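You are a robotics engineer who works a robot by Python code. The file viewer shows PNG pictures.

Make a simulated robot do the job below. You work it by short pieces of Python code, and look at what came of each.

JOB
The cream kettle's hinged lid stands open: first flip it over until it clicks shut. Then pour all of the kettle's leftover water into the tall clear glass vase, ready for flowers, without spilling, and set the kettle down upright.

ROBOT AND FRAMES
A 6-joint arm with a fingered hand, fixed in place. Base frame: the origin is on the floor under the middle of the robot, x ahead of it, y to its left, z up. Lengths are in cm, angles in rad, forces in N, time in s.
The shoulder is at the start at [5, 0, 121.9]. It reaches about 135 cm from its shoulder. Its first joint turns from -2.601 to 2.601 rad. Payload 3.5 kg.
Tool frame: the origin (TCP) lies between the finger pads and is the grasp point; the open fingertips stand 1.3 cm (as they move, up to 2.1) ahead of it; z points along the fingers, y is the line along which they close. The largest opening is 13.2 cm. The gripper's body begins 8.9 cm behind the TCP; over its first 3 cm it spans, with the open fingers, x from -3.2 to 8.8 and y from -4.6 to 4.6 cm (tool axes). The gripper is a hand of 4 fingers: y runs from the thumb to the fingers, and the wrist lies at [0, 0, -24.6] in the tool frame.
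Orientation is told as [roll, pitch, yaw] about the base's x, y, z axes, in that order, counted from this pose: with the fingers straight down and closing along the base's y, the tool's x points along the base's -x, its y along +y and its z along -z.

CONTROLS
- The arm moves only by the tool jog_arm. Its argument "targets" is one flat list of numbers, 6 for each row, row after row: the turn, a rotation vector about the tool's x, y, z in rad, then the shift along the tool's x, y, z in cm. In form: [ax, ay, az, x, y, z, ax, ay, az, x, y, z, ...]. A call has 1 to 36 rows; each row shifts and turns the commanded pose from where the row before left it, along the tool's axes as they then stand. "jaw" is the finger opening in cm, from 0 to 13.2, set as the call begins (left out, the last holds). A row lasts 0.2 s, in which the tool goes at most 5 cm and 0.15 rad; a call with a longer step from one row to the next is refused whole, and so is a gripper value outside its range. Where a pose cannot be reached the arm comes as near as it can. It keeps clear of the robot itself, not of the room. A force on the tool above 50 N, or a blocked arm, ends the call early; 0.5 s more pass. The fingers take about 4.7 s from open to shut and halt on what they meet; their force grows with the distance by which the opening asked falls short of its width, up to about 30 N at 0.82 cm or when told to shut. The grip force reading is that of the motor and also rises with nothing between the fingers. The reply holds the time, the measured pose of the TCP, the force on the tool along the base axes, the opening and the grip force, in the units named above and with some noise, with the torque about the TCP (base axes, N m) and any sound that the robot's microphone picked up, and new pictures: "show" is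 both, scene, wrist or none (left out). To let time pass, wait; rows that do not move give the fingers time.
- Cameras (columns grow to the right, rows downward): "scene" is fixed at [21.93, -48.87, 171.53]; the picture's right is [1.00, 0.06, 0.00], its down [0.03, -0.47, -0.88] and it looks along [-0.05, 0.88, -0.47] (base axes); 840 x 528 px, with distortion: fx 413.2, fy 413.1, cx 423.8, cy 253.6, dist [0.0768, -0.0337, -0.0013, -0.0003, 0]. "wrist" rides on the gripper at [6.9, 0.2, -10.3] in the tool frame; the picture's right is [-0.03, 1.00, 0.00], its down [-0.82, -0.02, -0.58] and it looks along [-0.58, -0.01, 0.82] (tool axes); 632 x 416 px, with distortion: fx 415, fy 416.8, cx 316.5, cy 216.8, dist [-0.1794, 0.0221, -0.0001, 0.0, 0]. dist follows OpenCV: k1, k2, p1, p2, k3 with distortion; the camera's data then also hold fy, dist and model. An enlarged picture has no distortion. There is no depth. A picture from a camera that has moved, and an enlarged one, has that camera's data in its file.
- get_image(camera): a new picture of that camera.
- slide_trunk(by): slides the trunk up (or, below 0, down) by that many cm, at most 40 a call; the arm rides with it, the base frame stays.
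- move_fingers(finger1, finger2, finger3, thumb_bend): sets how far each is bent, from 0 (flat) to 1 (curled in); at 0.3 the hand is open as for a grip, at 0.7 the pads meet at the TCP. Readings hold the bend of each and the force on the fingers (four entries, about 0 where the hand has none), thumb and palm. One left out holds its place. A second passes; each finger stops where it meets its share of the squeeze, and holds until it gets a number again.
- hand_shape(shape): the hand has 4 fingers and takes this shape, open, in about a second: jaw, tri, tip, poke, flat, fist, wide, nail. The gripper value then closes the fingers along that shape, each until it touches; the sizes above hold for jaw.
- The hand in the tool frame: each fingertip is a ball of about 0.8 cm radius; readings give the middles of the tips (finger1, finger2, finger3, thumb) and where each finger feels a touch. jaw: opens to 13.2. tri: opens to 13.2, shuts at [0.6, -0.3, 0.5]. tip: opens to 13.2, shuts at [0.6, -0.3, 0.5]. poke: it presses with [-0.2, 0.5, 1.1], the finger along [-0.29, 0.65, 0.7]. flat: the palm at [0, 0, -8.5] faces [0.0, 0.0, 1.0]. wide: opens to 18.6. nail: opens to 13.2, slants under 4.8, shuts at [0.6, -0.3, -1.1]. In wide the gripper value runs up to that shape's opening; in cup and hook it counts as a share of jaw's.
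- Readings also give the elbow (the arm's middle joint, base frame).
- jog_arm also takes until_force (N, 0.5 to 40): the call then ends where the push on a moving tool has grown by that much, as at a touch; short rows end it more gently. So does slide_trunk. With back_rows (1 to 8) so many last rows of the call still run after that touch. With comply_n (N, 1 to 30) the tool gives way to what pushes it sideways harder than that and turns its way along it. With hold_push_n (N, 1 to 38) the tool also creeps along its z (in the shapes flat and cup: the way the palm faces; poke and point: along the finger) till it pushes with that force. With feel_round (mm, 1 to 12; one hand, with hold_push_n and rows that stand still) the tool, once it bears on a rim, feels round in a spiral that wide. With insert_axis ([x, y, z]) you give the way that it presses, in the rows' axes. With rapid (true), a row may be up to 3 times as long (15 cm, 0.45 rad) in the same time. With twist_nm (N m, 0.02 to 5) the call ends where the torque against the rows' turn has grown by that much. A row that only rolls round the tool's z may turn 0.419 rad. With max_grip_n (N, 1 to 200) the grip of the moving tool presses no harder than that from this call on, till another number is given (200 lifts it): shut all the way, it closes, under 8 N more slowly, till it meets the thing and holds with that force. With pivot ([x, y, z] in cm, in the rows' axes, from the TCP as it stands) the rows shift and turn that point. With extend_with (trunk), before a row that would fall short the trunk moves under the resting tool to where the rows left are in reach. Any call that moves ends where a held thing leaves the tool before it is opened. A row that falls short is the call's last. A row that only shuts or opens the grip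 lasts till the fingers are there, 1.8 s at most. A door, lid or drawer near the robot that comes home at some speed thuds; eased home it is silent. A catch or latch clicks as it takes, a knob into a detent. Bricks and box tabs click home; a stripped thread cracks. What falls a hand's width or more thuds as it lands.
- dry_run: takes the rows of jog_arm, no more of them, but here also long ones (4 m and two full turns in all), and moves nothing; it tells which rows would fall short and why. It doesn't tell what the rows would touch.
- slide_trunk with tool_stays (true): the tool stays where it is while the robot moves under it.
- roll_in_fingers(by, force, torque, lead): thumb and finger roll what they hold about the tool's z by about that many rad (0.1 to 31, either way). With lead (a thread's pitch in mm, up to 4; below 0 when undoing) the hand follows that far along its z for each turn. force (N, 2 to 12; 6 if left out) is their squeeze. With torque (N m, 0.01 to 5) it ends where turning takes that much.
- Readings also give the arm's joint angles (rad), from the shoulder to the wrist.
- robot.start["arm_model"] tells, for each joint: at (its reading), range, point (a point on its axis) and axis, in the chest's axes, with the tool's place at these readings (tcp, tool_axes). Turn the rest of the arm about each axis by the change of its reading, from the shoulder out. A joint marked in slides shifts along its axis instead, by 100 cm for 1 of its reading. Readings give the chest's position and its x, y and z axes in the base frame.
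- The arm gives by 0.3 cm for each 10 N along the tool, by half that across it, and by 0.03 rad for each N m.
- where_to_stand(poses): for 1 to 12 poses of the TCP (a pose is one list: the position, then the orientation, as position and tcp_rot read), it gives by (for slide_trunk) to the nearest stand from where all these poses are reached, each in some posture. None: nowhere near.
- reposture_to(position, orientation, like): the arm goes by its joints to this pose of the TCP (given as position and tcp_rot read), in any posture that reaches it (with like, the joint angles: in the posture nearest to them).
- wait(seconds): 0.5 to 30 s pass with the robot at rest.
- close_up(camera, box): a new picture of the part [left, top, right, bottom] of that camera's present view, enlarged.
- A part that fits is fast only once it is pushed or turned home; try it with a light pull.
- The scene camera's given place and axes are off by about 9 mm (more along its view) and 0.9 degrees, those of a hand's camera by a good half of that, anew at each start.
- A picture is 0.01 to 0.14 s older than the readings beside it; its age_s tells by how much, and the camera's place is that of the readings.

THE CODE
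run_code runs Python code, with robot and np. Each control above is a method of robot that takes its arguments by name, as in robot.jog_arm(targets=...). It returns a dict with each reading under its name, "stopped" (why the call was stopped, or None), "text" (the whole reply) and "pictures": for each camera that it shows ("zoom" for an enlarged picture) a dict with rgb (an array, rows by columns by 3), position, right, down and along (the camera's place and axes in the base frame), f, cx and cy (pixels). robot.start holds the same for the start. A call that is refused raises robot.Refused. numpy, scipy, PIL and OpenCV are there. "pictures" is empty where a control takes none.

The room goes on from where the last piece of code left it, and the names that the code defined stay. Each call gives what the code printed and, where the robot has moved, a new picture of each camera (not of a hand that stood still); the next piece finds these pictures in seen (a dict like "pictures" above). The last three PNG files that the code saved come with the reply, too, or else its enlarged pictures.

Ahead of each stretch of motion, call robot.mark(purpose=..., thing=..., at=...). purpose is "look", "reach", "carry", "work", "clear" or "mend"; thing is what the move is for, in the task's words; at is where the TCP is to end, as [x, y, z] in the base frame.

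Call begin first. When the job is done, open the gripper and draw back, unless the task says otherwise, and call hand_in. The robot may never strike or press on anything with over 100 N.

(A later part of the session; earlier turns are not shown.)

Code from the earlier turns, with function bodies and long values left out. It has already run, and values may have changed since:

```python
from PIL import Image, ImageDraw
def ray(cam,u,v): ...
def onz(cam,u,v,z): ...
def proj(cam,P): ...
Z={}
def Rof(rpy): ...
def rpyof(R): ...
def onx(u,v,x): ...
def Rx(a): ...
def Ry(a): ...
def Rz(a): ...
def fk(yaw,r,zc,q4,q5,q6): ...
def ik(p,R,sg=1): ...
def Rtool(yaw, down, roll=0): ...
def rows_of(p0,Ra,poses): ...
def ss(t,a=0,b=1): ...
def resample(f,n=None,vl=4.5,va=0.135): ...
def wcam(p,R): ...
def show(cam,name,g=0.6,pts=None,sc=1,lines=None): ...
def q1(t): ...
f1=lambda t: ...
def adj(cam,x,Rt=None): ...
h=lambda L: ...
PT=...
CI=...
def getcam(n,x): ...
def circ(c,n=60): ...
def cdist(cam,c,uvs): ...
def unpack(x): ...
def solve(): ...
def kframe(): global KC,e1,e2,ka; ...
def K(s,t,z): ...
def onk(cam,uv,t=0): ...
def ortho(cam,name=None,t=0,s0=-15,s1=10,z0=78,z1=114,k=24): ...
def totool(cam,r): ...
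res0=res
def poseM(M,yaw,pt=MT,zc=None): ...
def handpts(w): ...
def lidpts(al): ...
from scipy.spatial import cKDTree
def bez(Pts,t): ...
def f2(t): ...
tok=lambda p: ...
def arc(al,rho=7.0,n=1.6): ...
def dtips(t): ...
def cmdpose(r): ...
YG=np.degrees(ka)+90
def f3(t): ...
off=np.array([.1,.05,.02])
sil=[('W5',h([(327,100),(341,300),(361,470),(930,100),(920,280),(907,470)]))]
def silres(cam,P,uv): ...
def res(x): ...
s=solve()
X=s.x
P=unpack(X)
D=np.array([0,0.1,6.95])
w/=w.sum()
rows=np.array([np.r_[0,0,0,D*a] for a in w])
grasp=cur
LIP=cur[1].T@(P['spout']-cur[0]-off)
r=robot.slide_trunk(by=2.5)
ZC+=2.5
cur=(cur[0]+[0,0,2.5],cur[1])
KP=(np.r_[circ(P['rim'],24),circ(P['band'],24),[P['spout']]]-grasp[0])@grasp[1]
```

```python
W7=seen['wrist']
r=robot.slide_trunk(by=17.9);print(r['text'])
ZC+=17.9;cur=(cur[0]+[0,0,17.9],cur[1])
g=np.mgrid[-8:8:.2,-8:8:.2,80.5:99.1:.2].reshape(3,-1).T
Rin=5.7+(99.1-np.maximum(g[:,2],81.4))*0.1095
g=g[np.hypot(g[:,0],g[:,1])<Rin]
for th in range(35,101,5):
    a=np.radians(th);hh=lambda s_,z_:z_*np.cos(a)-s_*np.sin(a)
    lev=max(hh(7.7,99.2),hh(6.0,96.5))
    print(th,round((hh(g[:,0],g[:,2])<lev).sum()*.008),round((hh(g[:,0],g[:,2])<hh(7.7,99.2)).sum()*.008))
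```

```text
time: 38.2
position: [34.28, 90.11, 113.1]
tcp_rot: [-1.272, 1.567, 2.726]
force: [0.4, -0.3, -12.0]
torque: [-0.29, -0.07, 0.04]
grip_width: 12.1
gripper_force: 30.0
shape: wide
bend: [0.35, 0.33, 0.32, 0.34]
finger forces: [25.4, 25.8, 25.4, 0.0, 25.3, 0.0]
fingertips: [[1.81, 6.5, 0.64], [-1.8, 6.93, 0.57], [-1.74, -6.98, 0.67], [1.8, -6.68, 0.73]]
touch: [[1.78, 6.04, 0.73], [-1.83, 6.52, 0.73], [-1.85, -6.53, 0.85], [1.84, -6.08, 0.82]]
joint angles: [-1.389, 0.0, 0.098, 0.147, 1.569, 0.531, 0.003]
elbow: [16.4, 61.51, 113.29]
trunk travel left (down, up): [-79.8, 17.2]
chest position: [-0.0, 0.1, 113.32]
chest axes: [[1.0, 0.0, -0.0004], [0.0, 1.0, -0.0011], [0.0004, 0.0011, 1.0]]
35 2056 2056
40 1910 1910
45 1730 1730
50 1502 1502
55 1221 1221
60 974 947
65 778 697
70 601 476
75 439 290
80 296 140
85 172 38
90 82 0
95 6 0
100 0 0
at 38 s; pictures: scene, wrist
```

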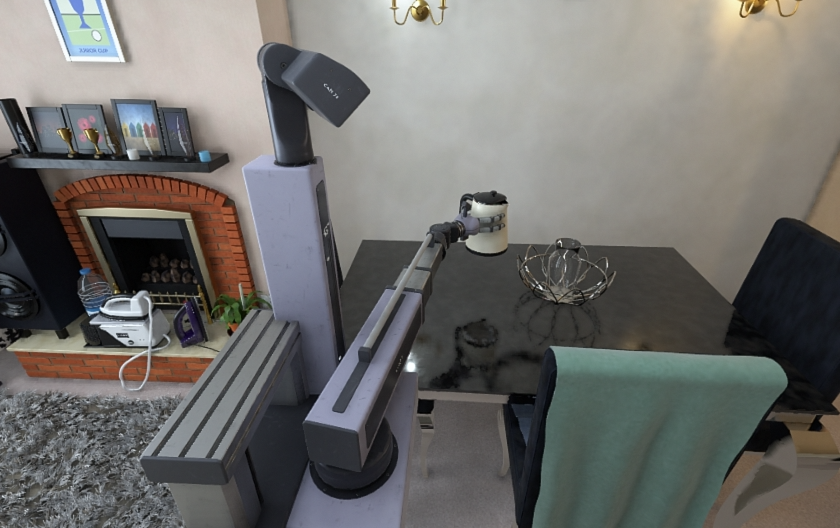

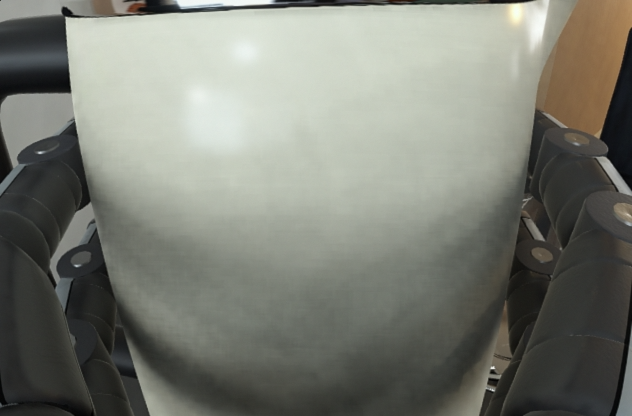

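```python
off2=np.array([.14,.15,-.15]);E1=Rtool(YG,0)[:,1];E2=Rtool(YG,0)[:,2]
VC=np.r_[P['vase'][:2],0]
def pour(th,back,side=0):
    R=Rtool(YG,0,th);p=VC-back*E1+side*E2-R@LIP-off2;p[2]=ZC;return p,R
body=np.concatenate([circ(P['rim']+(P['band']-P['rim'])*a,36) for a in np.linspace(0,1.1,20)]+[[P['spout']]])
BP=np.c_[(body-grasp[0]-off)@grasp[1],np.zeros(len(body))];BP=np.r_[BP,handpts(12.6)]
VT=cKDTree(np.concatenate([circ([*VC[:2],z,np.interp(z,[80,95.5,99,102.75],[5.5,6.1,4.4,4.5])],72) for z in np.linspace(85,102.75,40)]))
def clr(p,R):
    Q=p+off2+BP[:,:3]@R.T;return round((VT.query(Q)[0]-BP[:,3]).min(),1),round((Q[:,2]-BP[:,3]).min(),1)
pe=pour(48,2.2);c0=cur
def f4(t): return c0[0]+(pe[0]-c0[0])*ss(t),Rtool(YG,0,48*ss(t,0.12,1))
poses=[f4(t) for t in np.linspace(0,1,21)[1:]]
C=np.array([clr(*p) for p in poses]);print(C.T)
print([(th,clr(*pour(th,np.interp(th,[48,70,90,115],[2.2,1.8,1.2,0.8])))) for th in range(50,121,10)])
rows=rows_of(*cur,poses)
tx=robot.dry_run(targets=rows_of(*cur,poses+[pour(th,1.5) for th in range(55,121,8)]).ravel().tolist())['text'];print(tx)
if C[:,0].min()>1.5 and tx.startswith('every'):
    robot.mark(purpose='carry',thing='cream kettle',at=pe[0].tolist())
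    r=robot.jog_arm(targets=rows.ravel().tolist());print(r['text']);cur=poses[-1];print(cur[0])
    Z['s8']=robot.close_up(camera='scene',box=[490,180,610,280])['pictures']['zoom']
    show(adj(Z['s8'],X[:6]),'b.png',0.7,pts=np.r_[cur[0]+off2-off+KP@cur[1].T,circ(P['vase'],24)],sc=1.5)
```

```text
[[15.9 15.5 14.9 14.3 13.6 12.8 12.1 11.4 10.9 10.4  9.7  8.9  8.1  7.2  6.5  5.9  5.5  5.3  5.2  5.1]
 [99.9 99.9 99.9 99.7 99.5 99.2 98.9 98.5 98.2 98.  97.8 97.7 97.6 97.6 97.7 97.9 98.  98.1 98.2 98.3]]
[(50, (np.float64(5.1), np.float64(98.4))), (60, (np.float64(4.7), np.float64(99.5))), (70, (np.float64(3.9), np.float64(101.0))), (80, (np.float64(3.2), np.float64(102.9))), (90, (np.float64(2.7), np.float64(105.0))), (100, (np.float64(2.4), np.float64(104.0))), (110, (np.float64(2.3), np.float64(103.3))), (120, (np.float64(2.4), np.float64(102.9)))]
every row is in reach
fingertips at the last pose, as now bent (base frame): [[60.7, 92.8, 106.7], [58.2, 95.0, 108.1], [63.4, 90.7, 120.2], [65.6, 88.7, 118.1]]
time: 43.3
position: [54.67, 97.3, 113.17]
tcp_rot: [-1.57, 0.732, 2.431]
force: [-0.6, -0.4, -12.1]
torque: [-0.6, -0.38, 0.02]
grip_width: 12.03
gripper_force: 29.9
shape: wide
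bend: [0.35, 0.33, 0.33, 0.35]
finger forces: [30.1, 28.7, 25.1, 0.0, 24.1, 0.0]
fingertips: [[1.81, 6.5, 0.64], [-1.77, 6.99, 0.65], [-1.86, -6.93, 0.75], [1.87, -6.42, 0.64]]
touch: [[1.76, 6.12, 0.66], [-1.86, 6.47, 0.65], [-1.9, -6.55, 0.84], [1.83, -6.06, 0.7]]
joint angles: [-1.169, 0.0, 0.164, 0.209, 1.567, 0.311, 0.843]
elbow: [34.74, 69.41, 113.48]
joints allow a turn about the tool's z of: [2.094, -3.84]
trunk travel left (down, up): [-79.8, 17.2]
chest position: [0.01, 0.1, 113.31]
chest axes: [[1.0, 0.0, -0.0005], [0.0, 1.0, -0.0011], [0.0005, 0.0011, 1.0]]
[ 54.417  97.323 113.27 ]
at 43 s; pictures: scene, wrist, b.png
```

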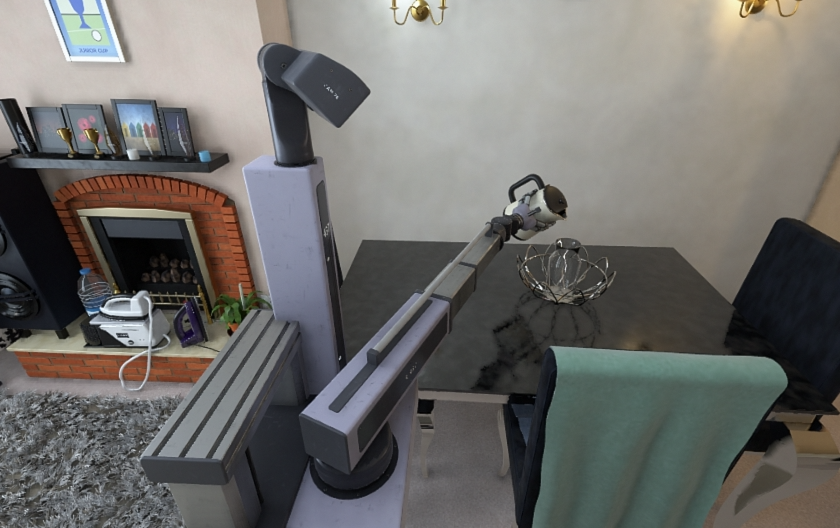

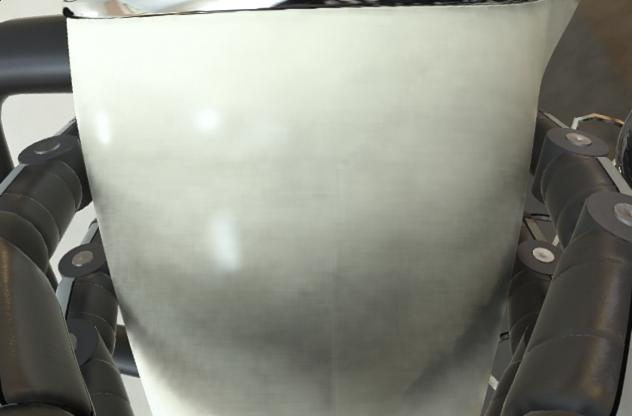

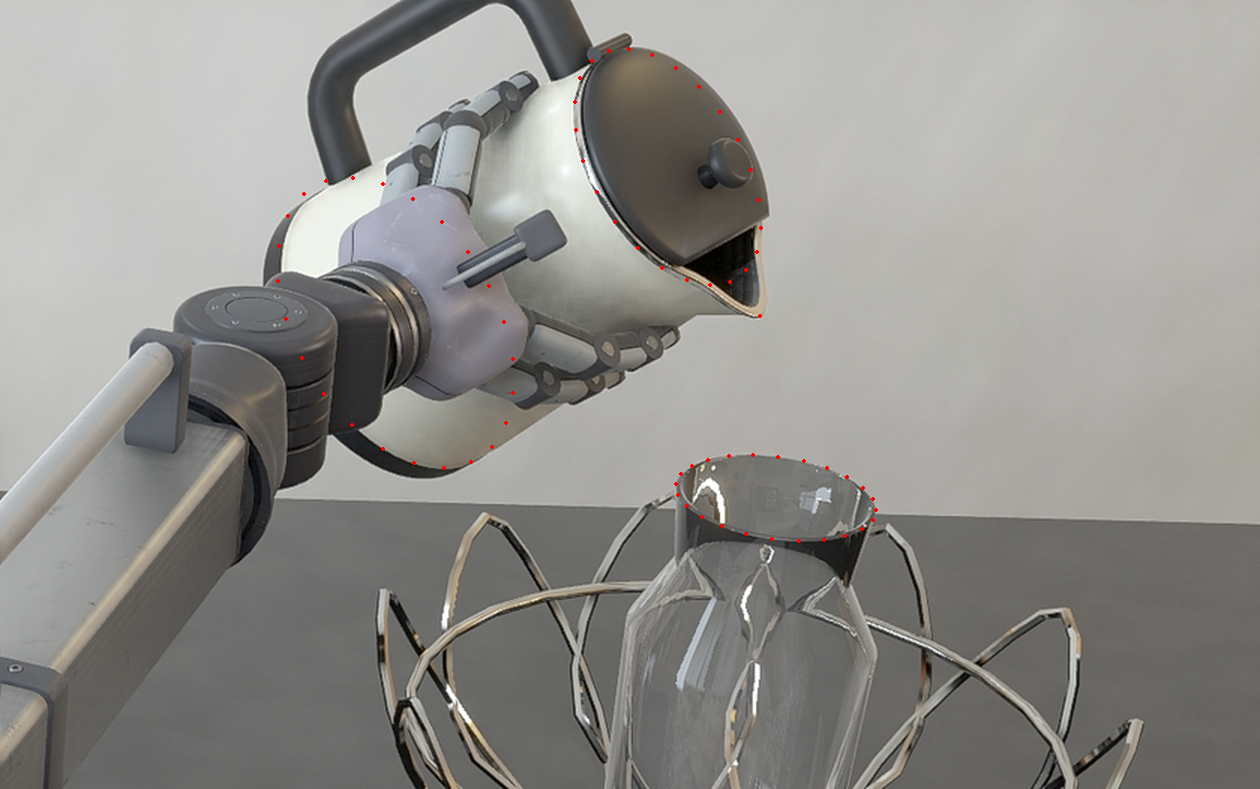

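```python
bk=lambda th:np.interp(th,[48,70,90,115],[2.2,1.9,1.3,0.8])
def tilt(ths):
    global cur,r
    poses=[pour(t,bk(t)) for t in ths];rows=rows_of(*cur,poses)
    r=robot.jog_arm(targets=rows.ravel().tolist());cur=poses[-1]
    print(ths[-1],r['stopped'],r['time'],r['position'],cur[0],r['force'],r['torque'],r['finger forces'],[l for l in r['text'].splitlines() if 'heard' in l])
def look(name,pts=True):
    c=robot.close_up(camera='scene',box=[510,195,630,305])['pictures']['zoom']
    show(adj(c,X[:6]),name,0.8,pts=np.r_[cur[0]+off2-off+KP[-1:]@cur[1].T] if pts else None,sc=1.5);return c
robot.mark(purpose='work',thing="kettle's water into the glass vase",at=pour(112,0.9)[0].tolist())
st=np.r_[0.6,1.2,1.5,1.5,1.4,1.1,0.8,0.6,0.4,np.full(27,0.3)]
tilt(48+np.cumsum(st));c=look('a.png')
```

```text
65.20000000000002 None 51.0 [55.37, 96.56, 113.25] [ 55.337  96.531 113.27 ] [-0.3, -0.4, -11.2] [-0.63, -0.4, 0.0] [30.6, 29.0, 25.0, 0.0, 22.9, 0.0] []
at 51 s; pictures: scene, wrist, a.png
```

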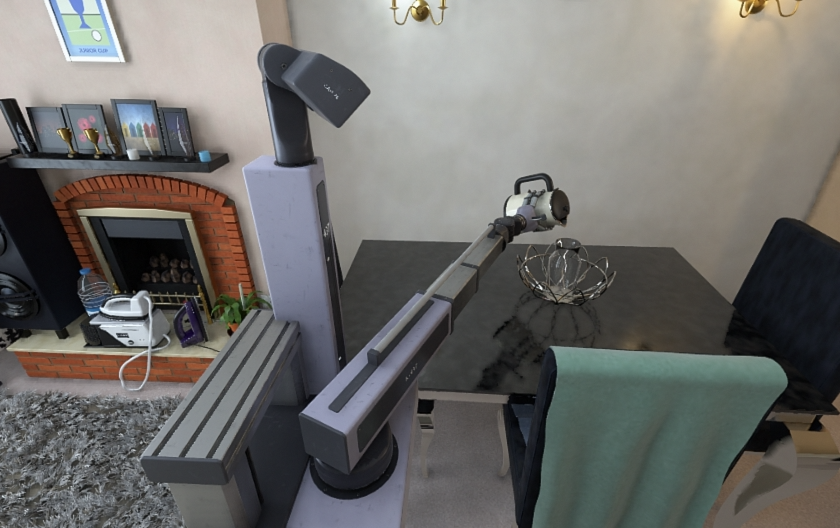

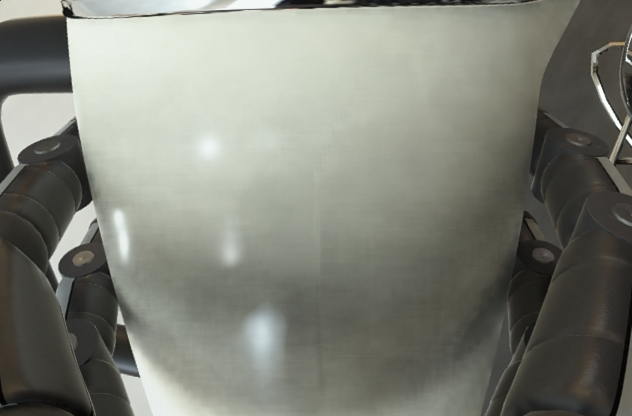

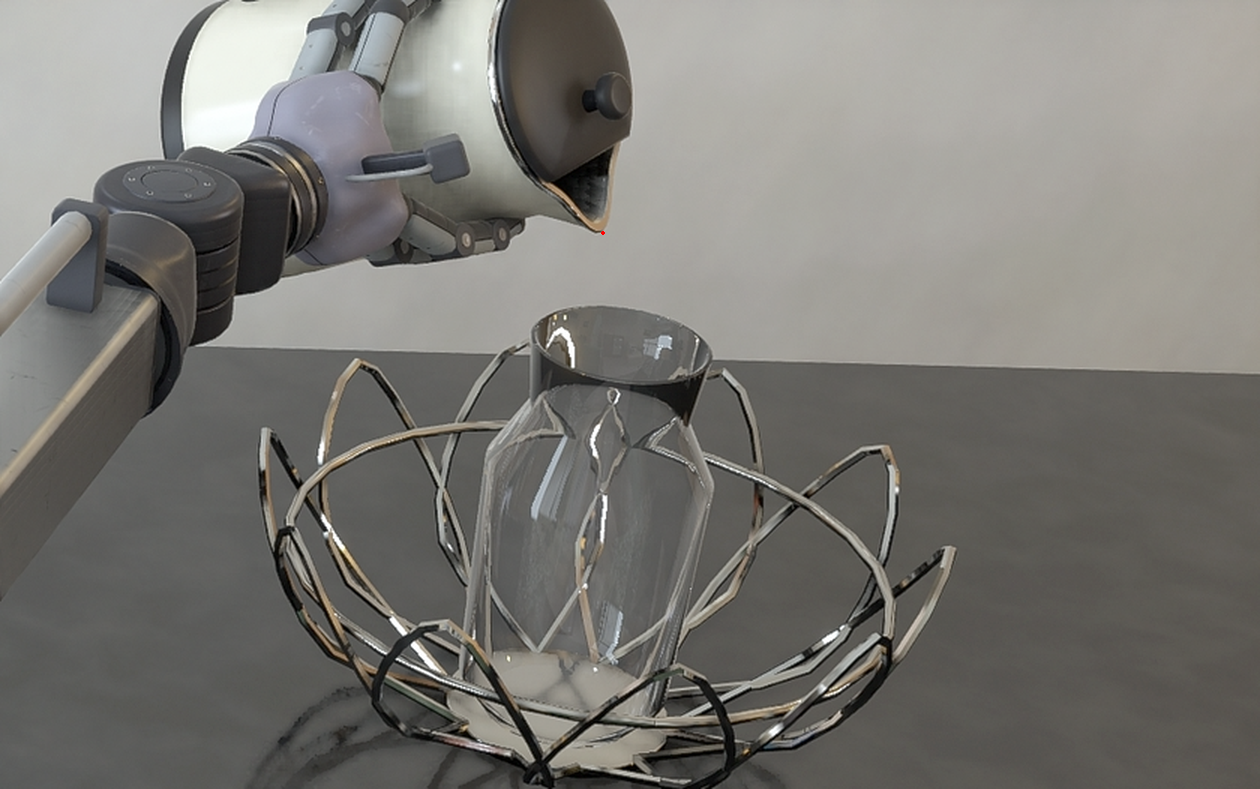

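```python
tilt(65.2+0.33*np.arange(1,37));c=look('a.png',False)
```

```text
77.08 None 58.9 [56.41, 95.84, 113.22] [ 56.429  95.591 113.27 ] [0.4, -0.1, -10.4] [-0.58, -0.43, 0.0] [31.1, 30.2, 24.9, 0.0, 24.2, 0.1] []
at 59 s; pictures: scene, wrist, a.png
```

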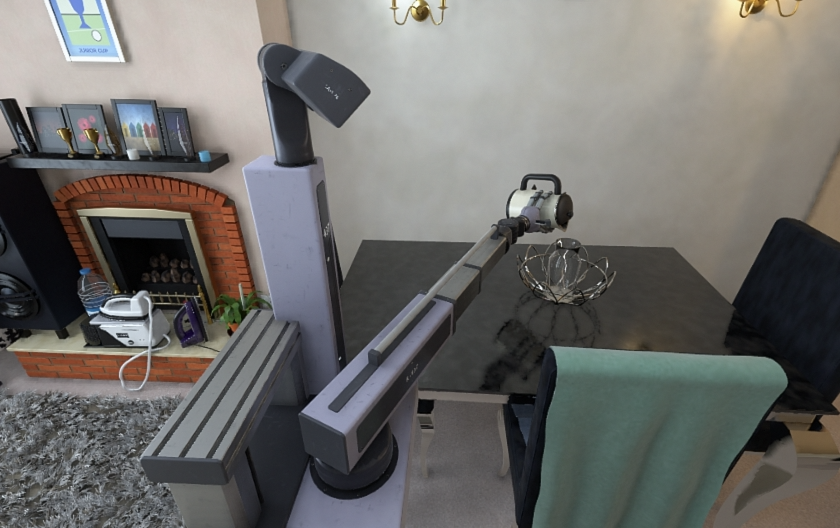

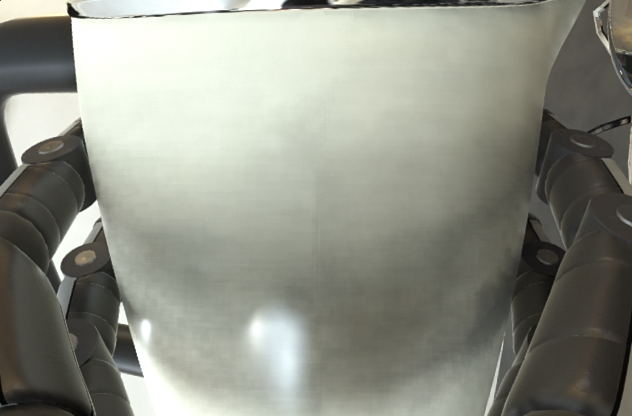

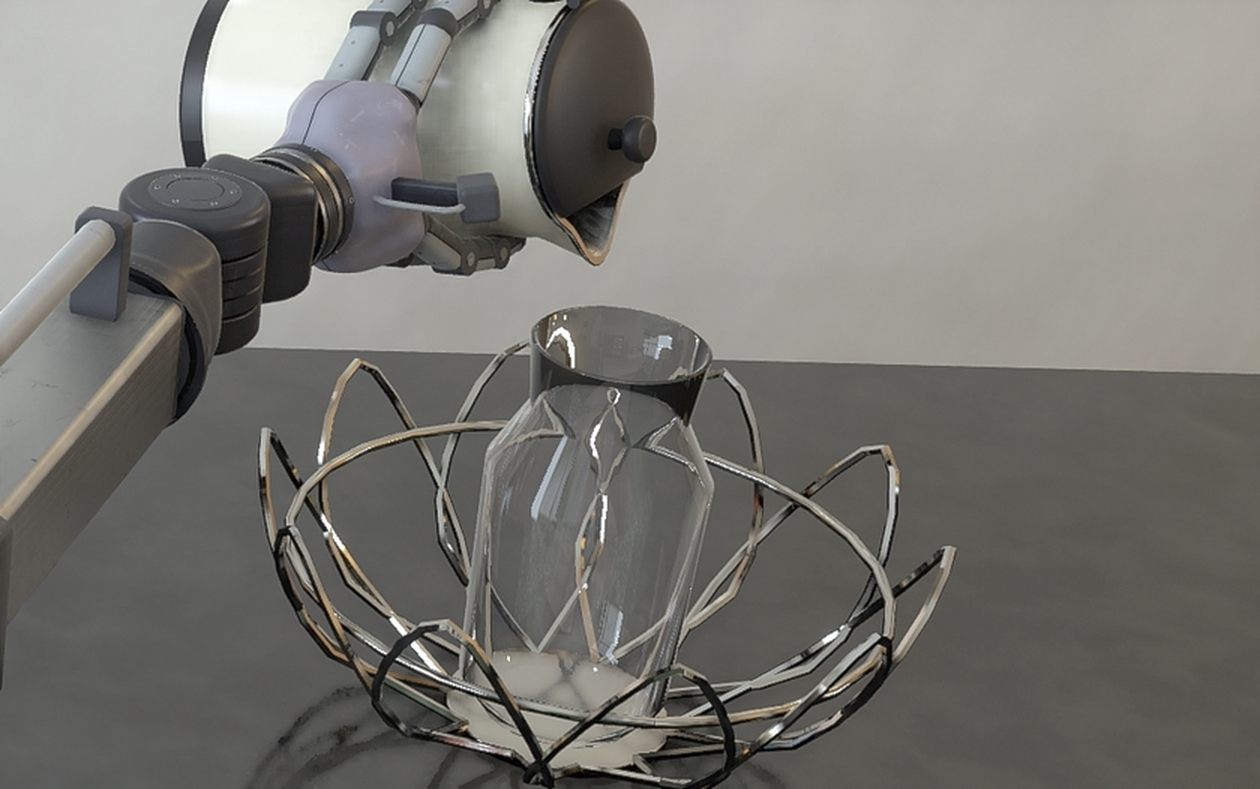

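```python
r=robot.wait(seconds=1.0);print(r['text'])
c=robot.close_up(camera='scene',box=[510,225,625,315])['pictures']['zoom']
d=np.abs(c['rgb'].astype(int)-Z['v']['rgb']).astype(float)
Image.fromarray(np.vstack([c['rgb'],np.clip(d*5,0,255).astype(np.uint8)])).save('a.png')
```

```text
time: 60.1
position: [56.41, 95.84, 113.22]
tcp_rot: [-1.573, 0.225, 2.436]
force: [-1.2, 1.4, -11.0]
mean force: [-0.22, -0.06, -11.09]
torque: [-0.61, -0.43, 0.02]
grip_width: 11.91
gripper_force: 30.5
shape: wide
bend: [0.34, 0.32, 0.34, 0.35]
finger forces: [31.1, 30.3, 24.9, 0.1, 24.1, 0.0]
fingertips: [[1.83, 6.68, 0.54], [-1.8, 7.07, 0.47], [-1.77, -6.84, 0.75], [1.84, -6.4, 0.72]]
touch: [[1.84, 6.23, 0.61], [-1.82, 6.65, 0.61], [-1.88, -6.3, 0.88], [1.76, -5.95, 0.78]]
joint angles: [-1.14, 0.0, 0.161, 0.206, 1.553, 0.276, 1.361]
elbow: [36.16, 68.0, 113.32]
trunk travel left (down, up): [-79.8, 17.2]
chest position: [0.01, 0.09, 113.3]
chest axes: [[1.0, 0.0, -0.0005], [0.0, 1.0, -0.001], [0.0005, 0.001, 1.0]]
at 60 s; pictures: scene, wrist, a.png
```

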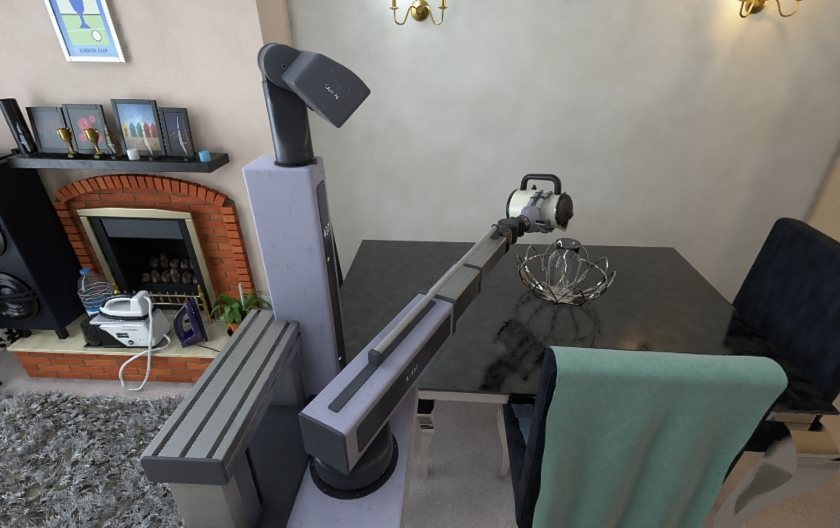

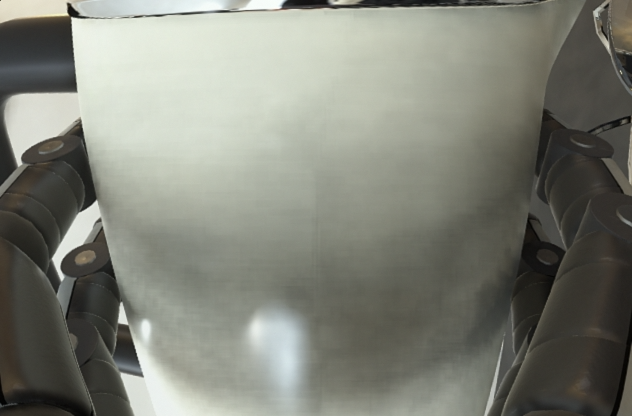

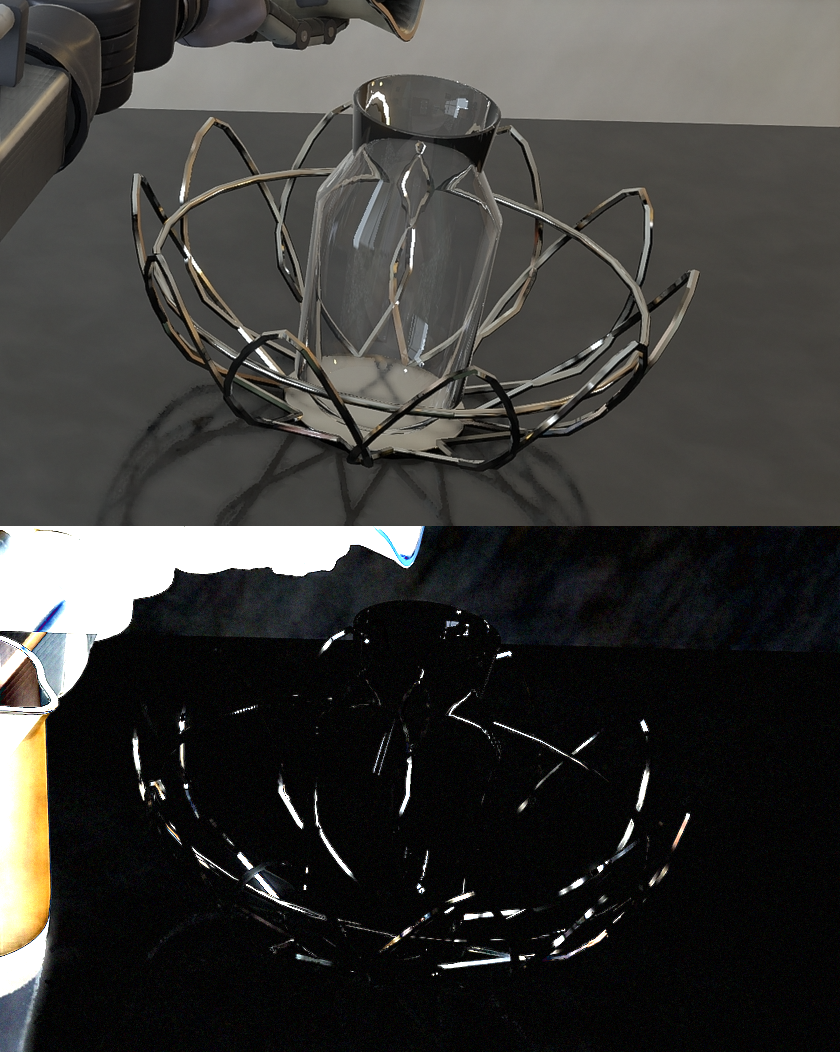

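```python
tilt(77.08+0.3*np.arange(1,37));c=look('a.png',False)
```

```text
87.88 None 67.5 [57.71, 94.47, 113.34] [ 57.702  94.495 113.27 ] [-0.4, 0.6, -10.6] [-0.6, -0.39, 0.0] [31.1, 30.2, 25.1, 0.0, 24.2, 0.0] []
at 68 s; pictures: scene, wrist, a.png
```

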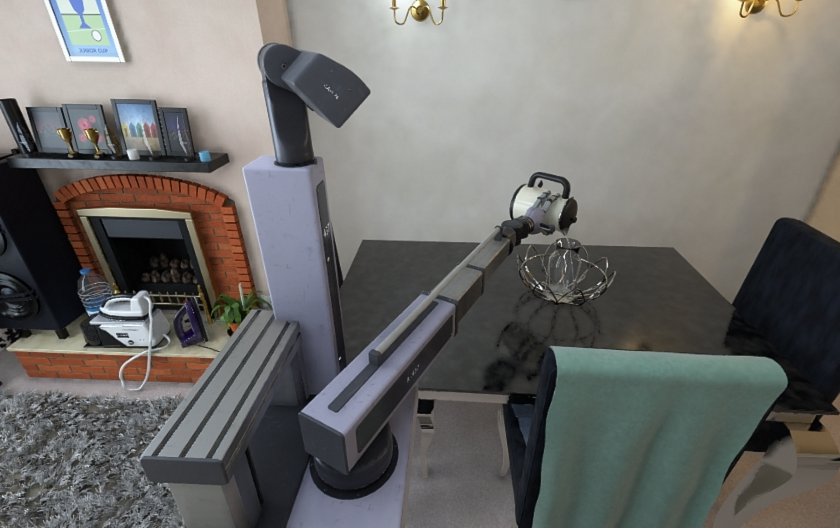

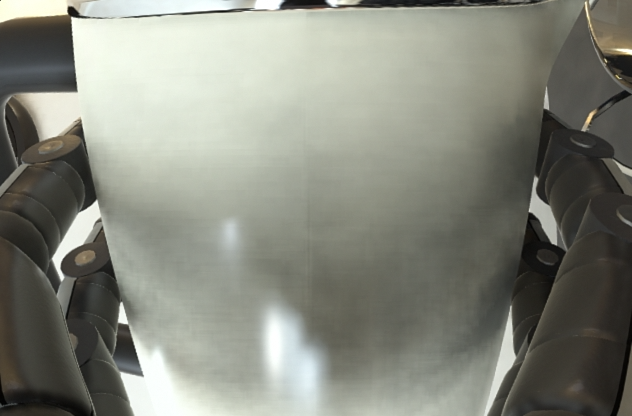

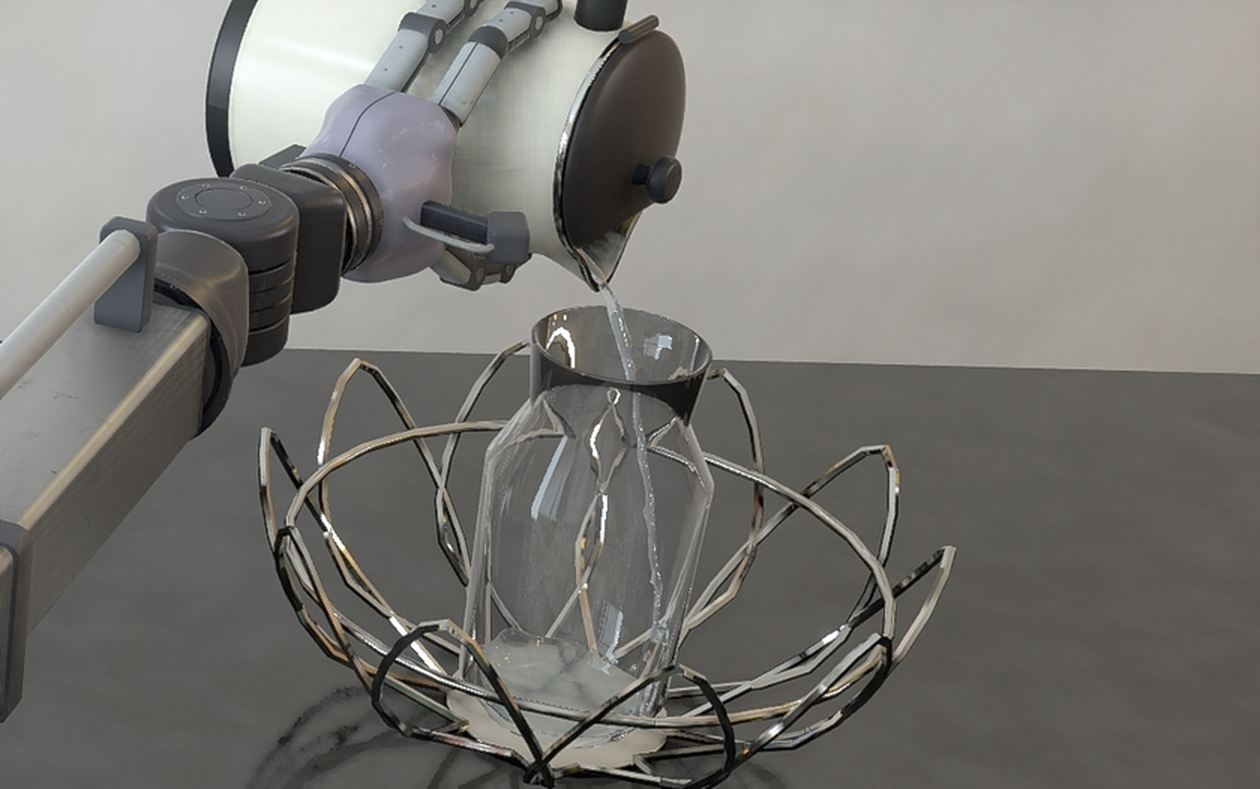

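```python
b0=bk(87.88);bk=lambda th:np.interp(th,[87.88,92,102,115],[b0,1.5,1.4,1.0])
tilt(87.88+np.cumsum(np.linspace(0.28,0.45,36)));c=look('a.png',False)
```

```text
101.02 None 77.2 [59.21, 93.44, 113.31] [ 59.153  93.246 113.27 ] [0.0, 1.0, -8.8] [-0.43, -0.26, -0.01] [30.8, 29.7, 26.0, 0.0, 24.6, 0.0] []
at 77 s; pictures: scene, wrist, a.png
```

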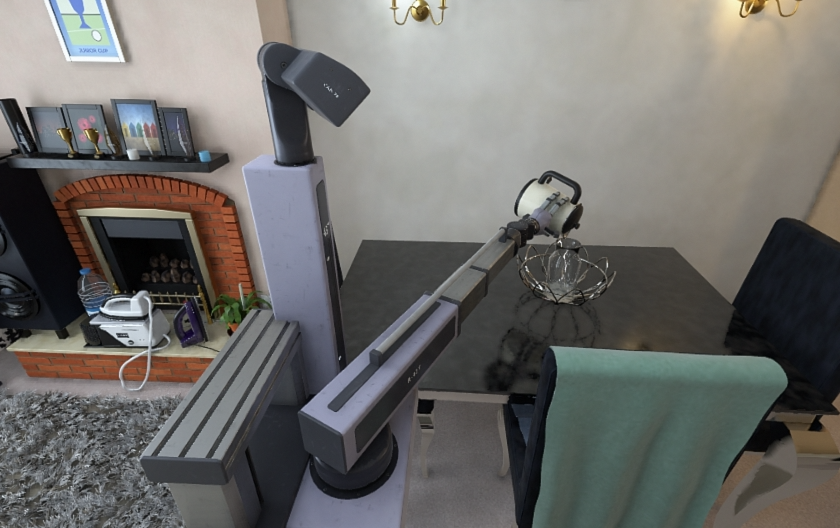

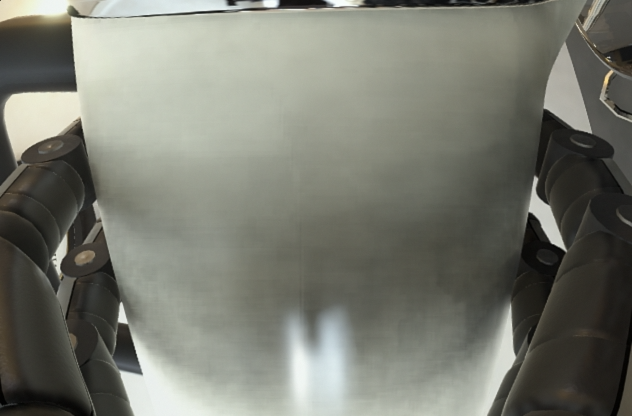

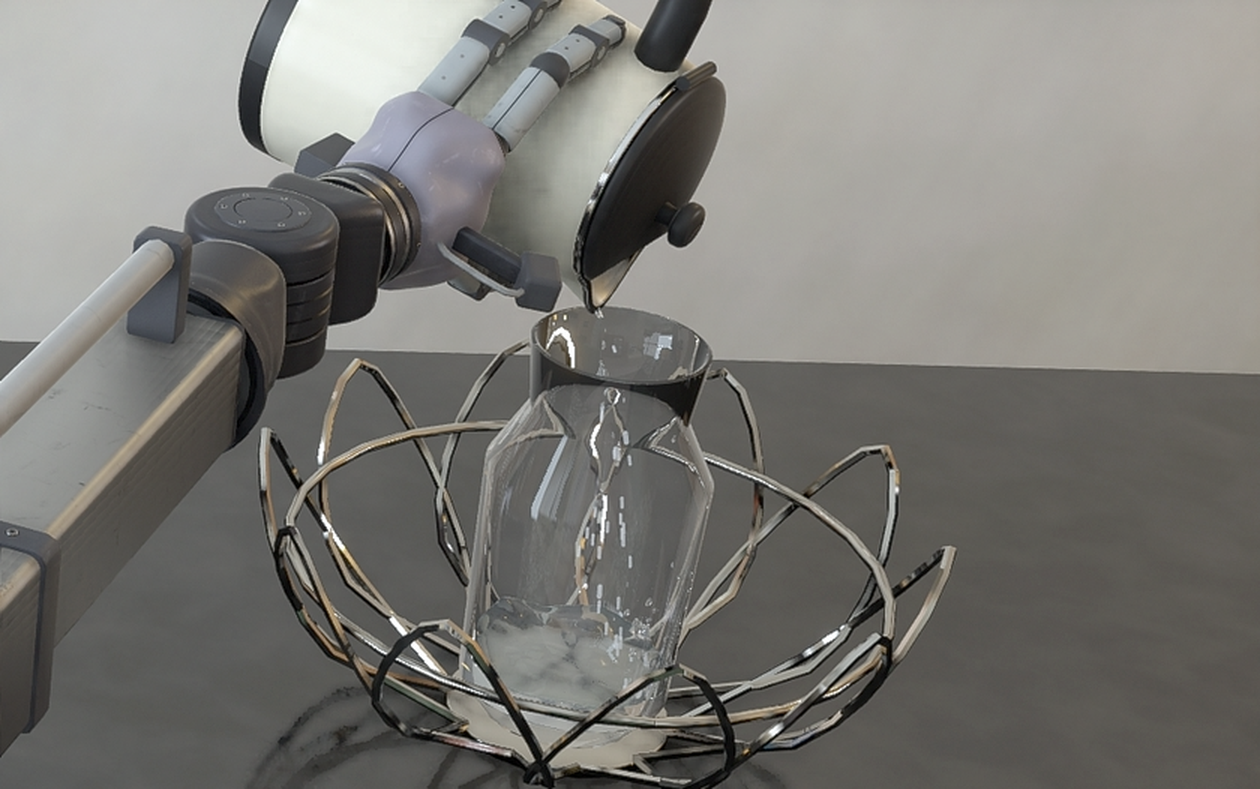

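```python
tilt(np.r_[np.linspace(101.02,117,22)[1:],np.full(12,117.)]);print(r['text']);c=look('a.png',False)
```

```text
117.0 None 85.8 [61.47, 91.28, 113.37] [ 61.513  91.215 113.27 ] [0.9, 0.0, -8.1] [-0.37, -0.19, 0.01] [30.7, 29.6, 26.5, 0.0, 24.9, 0.0] []
time: 85.8
position: [61.47, 91.28, 113.37]
tcp_rot: [-1.57, -0.476, 2.435]
force: [0.9, 0.0, -8.1]
mean force: [-0.03, 0.15, -8.86]
torque: [-0.37, -0.19, 0.01]
grip_width: 11.91
gripper_force: 30.1
shape: wide
bend: [0.34, 0.32, 0.33, 0.35]
finger forces: [30.7, 29.6, 26.5, 0.0, 24.9, 0.0]
fingertips: [[1.83, 6.68, 0.54], [-1.8, 7.07, 0.47], [-1.77, -6.84, 0.75], [1.84, -6.4, 0.72]]
touch: [[1.73, 6.18, 0.57], [-1.88, 6.72, 0.61], [-1.95, -6.27, 0.78], [1.79, -6.07, 0.79]]
joint angles: [-1.063, 0.0, 0.154, 0.197, 1.569, 0.199, 2.047]
elbow: [40.55, 63.99, 113.28]
joints allow a turn about the tool's z of: [0.873, -5.061]
trunk travel left (down, up): [-79.8, 17.2]
chest position: [0.09, 0.1, 113.39]
chest axes: [[1.0, 0.0, -0.0005], [0.0, 1.0, -0.0008], [0.0005, 0.0008, 1.0]]
at 86 s; pictures: scene, wrist, a.png
```

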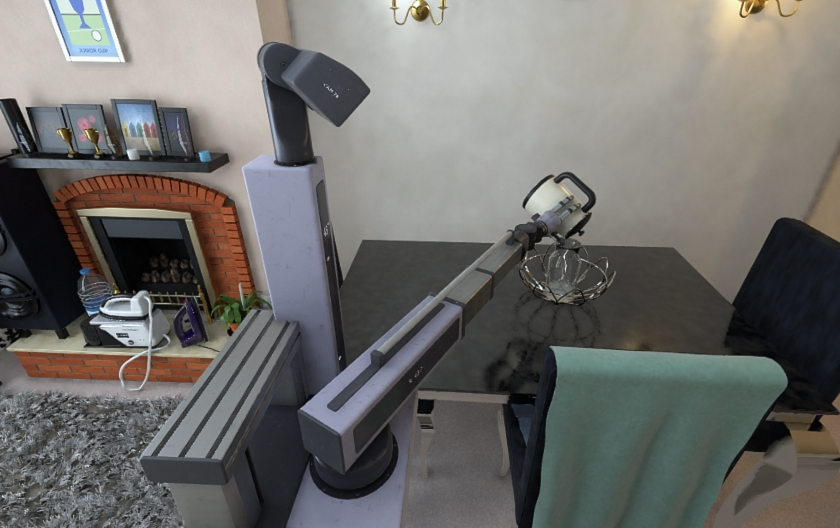

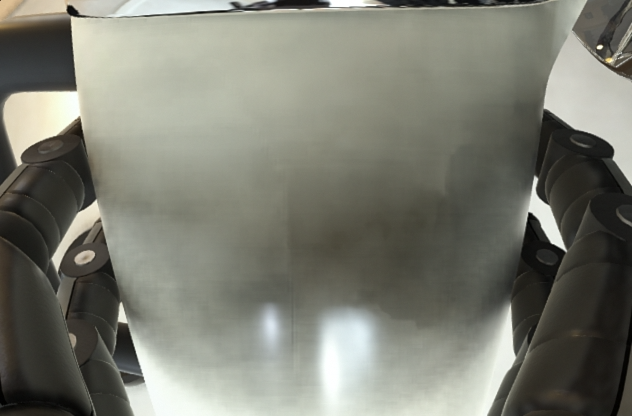

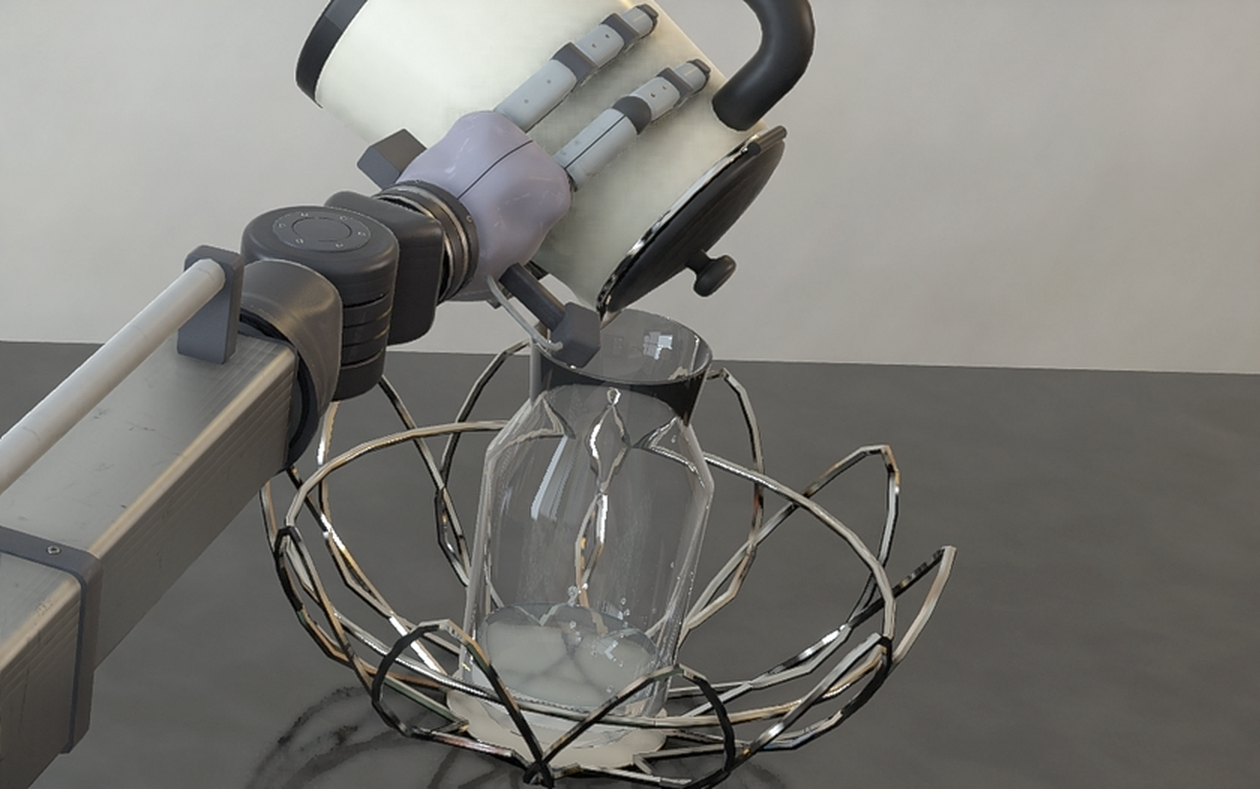

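```python
home=np.r_[grasp[0][:2],ZC]
def f5(t):
    th=117*(1-ss(t,0,0.9));p,R=pour(max(th,40),1.0)
    u=ss(t,0.33,1);return p*(1-u)+home*u,Rtool(YG,0,th)
poses=[f5(t) for t in np.linspace(0,1,31)[1:]]
C=np.array([clr(*p) for p in poses]);print(C.T)
rows=rows_of(*cur,poses);print(np.linalg.norm(rows[:,:3],axis=1).max(),np.linalg.norm(rows[:,3:],axis=1).max())
tx=robot.dry_run(targets=rows.ravel().tolist())['text'];print(tx)
if C[:,0].min()>1.8 and tx.startswith('every'):
    robot.mark(purpose='carry',thing='cream kettle',at=grasp[0].tolist())
    r=robot.jog_arm(targets=rows.ravel().tolist());print(r['text']);cur=poses[-1]
    if r['stopped'] is None and np.linalg.norm(np.array(r['position'])-cur[0])<0.6:
        r=robot.slide_trunk(by=-19.2);ZC-=19.2;cur=(cur[0]+[0,0,-19.2],cur[1]);print(r['text'])
Z['s9']=robot.close_up(camera='scene',box=[430,215,530,315])['pictures']['zoom']
show(adj(Z['s9'],X[:6]),'b.png',0.6,pts=cur[0]+KP@cur[1].T)
```

```text
[[  2.3   2.3   2.3   2.3   2.3   2.3   2.4   2.6   2.8   3.    3.4   3.9   4.6   5.4   6.2   6.9   7.8   8.7   9.4  10.1  10.5  11.   11.7  12.5  13.3  14.1
   14.9  15.5  15.9  16.1]
 [103.  103.1 103.2 103.3 103.6 103.9 104.3 104.8 104.3 103.  101.8 100.7  99.7  98.9  98.3  97.9  97.7  97.6  97.7  97.9  98.3  98.6  99.   99.4  99.6  99.8
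   99.9  99.9  99.9  99.9]]
0.11339452831087043 1.645226957803806
every row is in reach
fingertips at the last pose, as now bent (base frame): [[39.6, 86.1, 115.1], [39.8, 85.8, 111.5], [29.4, 95.0, 111.5], [29.8, 94.8, 115.1]]
time: 92.3
position: [34.05, 89.98, 113.33]
tcp_rot: [-2.759, 1.57, 1.241]
force: [-0.2, -0.2, -9.5]
torque: [-0.24, -0.03, 0.04]
grip_width: 11.78
gripper_force: 30.3
shape: wide
bend: [0.35, 0.32, 0.33, 0.35]
finger forces: [28.2, 28.1, 27.9, 0.0, 28.0, 0.0]
fingertips: [[1.78, 6.56, 0.41], [-1.8, 7.07, 0.47], [-1.77, -6.84, 0.75], [1.78, -6.38, 0.67]]
touch: [[1.77, 6.27, 0.64], [-1.92, 6.66, 0.56], [-1.88, -6.44, 0.83], [1.84, -6.04, 0.69]]
joint angles: [-1.391, 0.0, 0.103, 0.141, 1.566, 0.531, 0.005]
elbow: [16.08, 61.45, 113.28]
joints allow a turn about the tool's z of: [2.967, -2.967]
trunk travel left (down, up): [-79.8, 17.2]
chest position: [0.04, 0.13, 113.29]
chest axes: [[1.0, 0.0, -0.0003], [0.0, 1.0, -0.0007], [0.0003, 0.0007, 1.0]]
time: 95.0
position: [34.17, 90.05, 94.06]
tcp_rot: [-1.446, 1.572, 2.554]
force: [-0.1, 0.0, -8.9]
torque: [-0.21, -0.09, 0.04]
grip_width: 11.78
gripper_force: 30.1
shape: wide
bend: [0.35, 0.32, 0.33, 0.35]
finger forces: [28.2, 28.2, 28.0, 0.0, 27.9, 0.0]
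fingertips: [[1.78, 6.56, 0.41], [-1.8, 7.07, 0.47], [-1.77, -6.84, 0.75], [1.78, -6.38, 0.67]]
touch: [[1.87, 6.23, 0.61], [-1.92, 6.64, 0.62], [-1.88, -6.44, 0.78], [1.79, -5.99, 0.69]]
joint angles: [-1.391, 0.0, 0.103, 0.141, 1.569, 0.532, 0.002]
elbow: [16.39, 61.48, 93.96]
trunk travel left (down, up): [-60.6, 36.4]
chest position: [-0.07, 0.08, 94.1]
chest axes: [[1.0, 0.0, -0.0003], [0.0, 1.0, -0.0007], [0.0003, 0.0007, 1.0]]
at 95 s; pictures: scene, wrist, b.png
```

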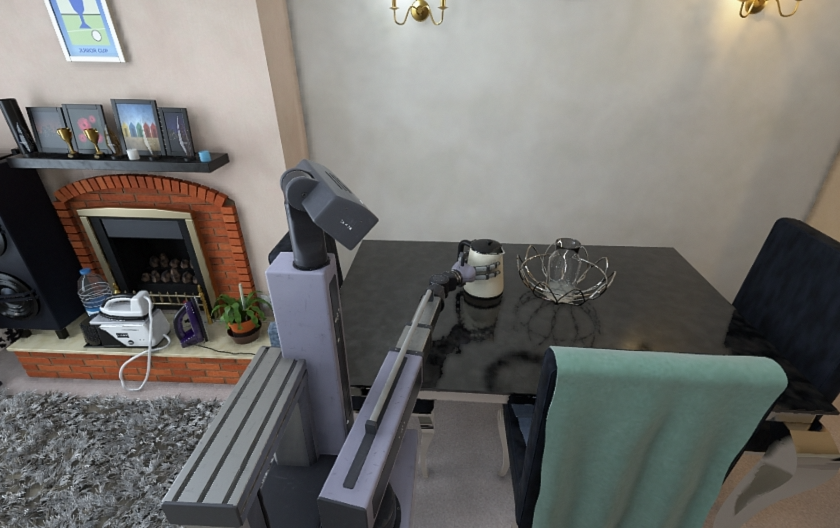

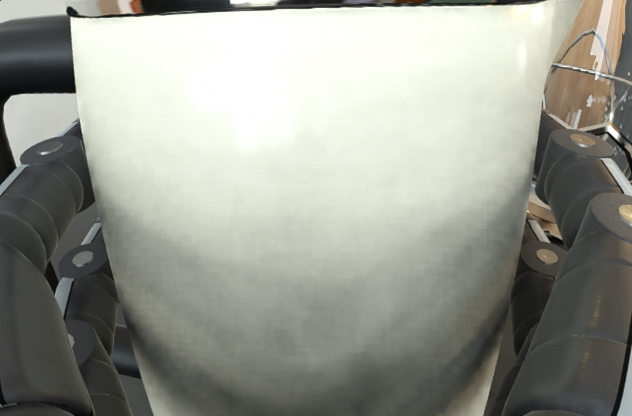

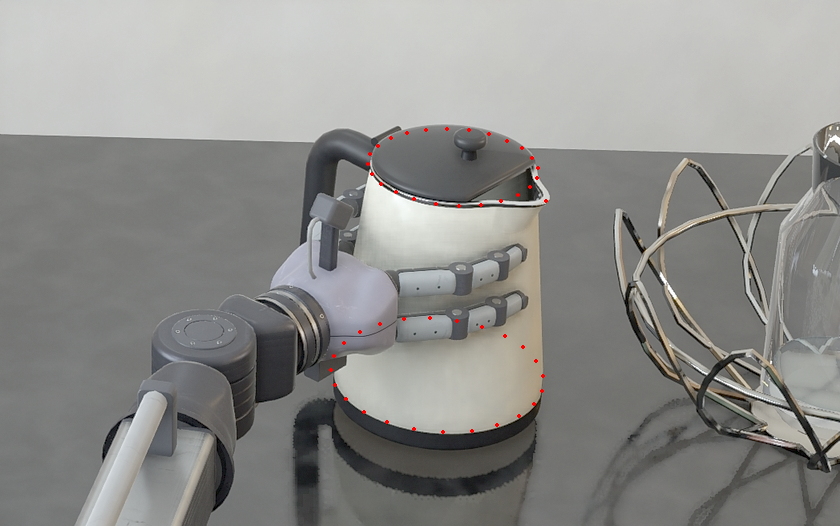

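```python
r=robot.slide_trunk(by=-1.25,until_force=8);print(r['text'])
```

```text
time: 96.3
position: [34.1, 89.99, 92.92]
tcp_rot: [-2.104, 1.565, 1.897]
force: [-0.7, -1.4, -5.5]
torque: [-0.08, -0.03, 0.0]
grip_width: 11.78
gripper_force: 29.8
shape: wide
bend: [0.35, 0.32, 0.33, 0.35]
finger forces: [29.2, 28.9, 28.7, 0.1, 28.3, 0.0]
fingertips: [[1.78, 6.56, 0.41], [-1.84, 7.03, 0.54], [-1.77, -6.84, 0.75], [1.79, -6.54, 0.61]]
touch: [[1.83, 6.24, 0.56], [-1.87, 6.58, 0.59], [-1.88, -6.45, 0.81], [1.78, -6.01, 0.67]]
joint angles: [-1.391, 0.0, 0.103, 0.141, 1.566, 0.532, 0.009]
elbow: [16.2, 61.66, 92.75]
trunk travel left (down, up): [-59.4, 37.6]
chest position: [0.08, -0.02, 93.06]
chest axes: [[1.0, 0.0, -0.0002], [0.0, 1.0, -0.0004], [0.0002, 0.0004, 1.0]]
at 96 s; pictures: scene, wrist
```

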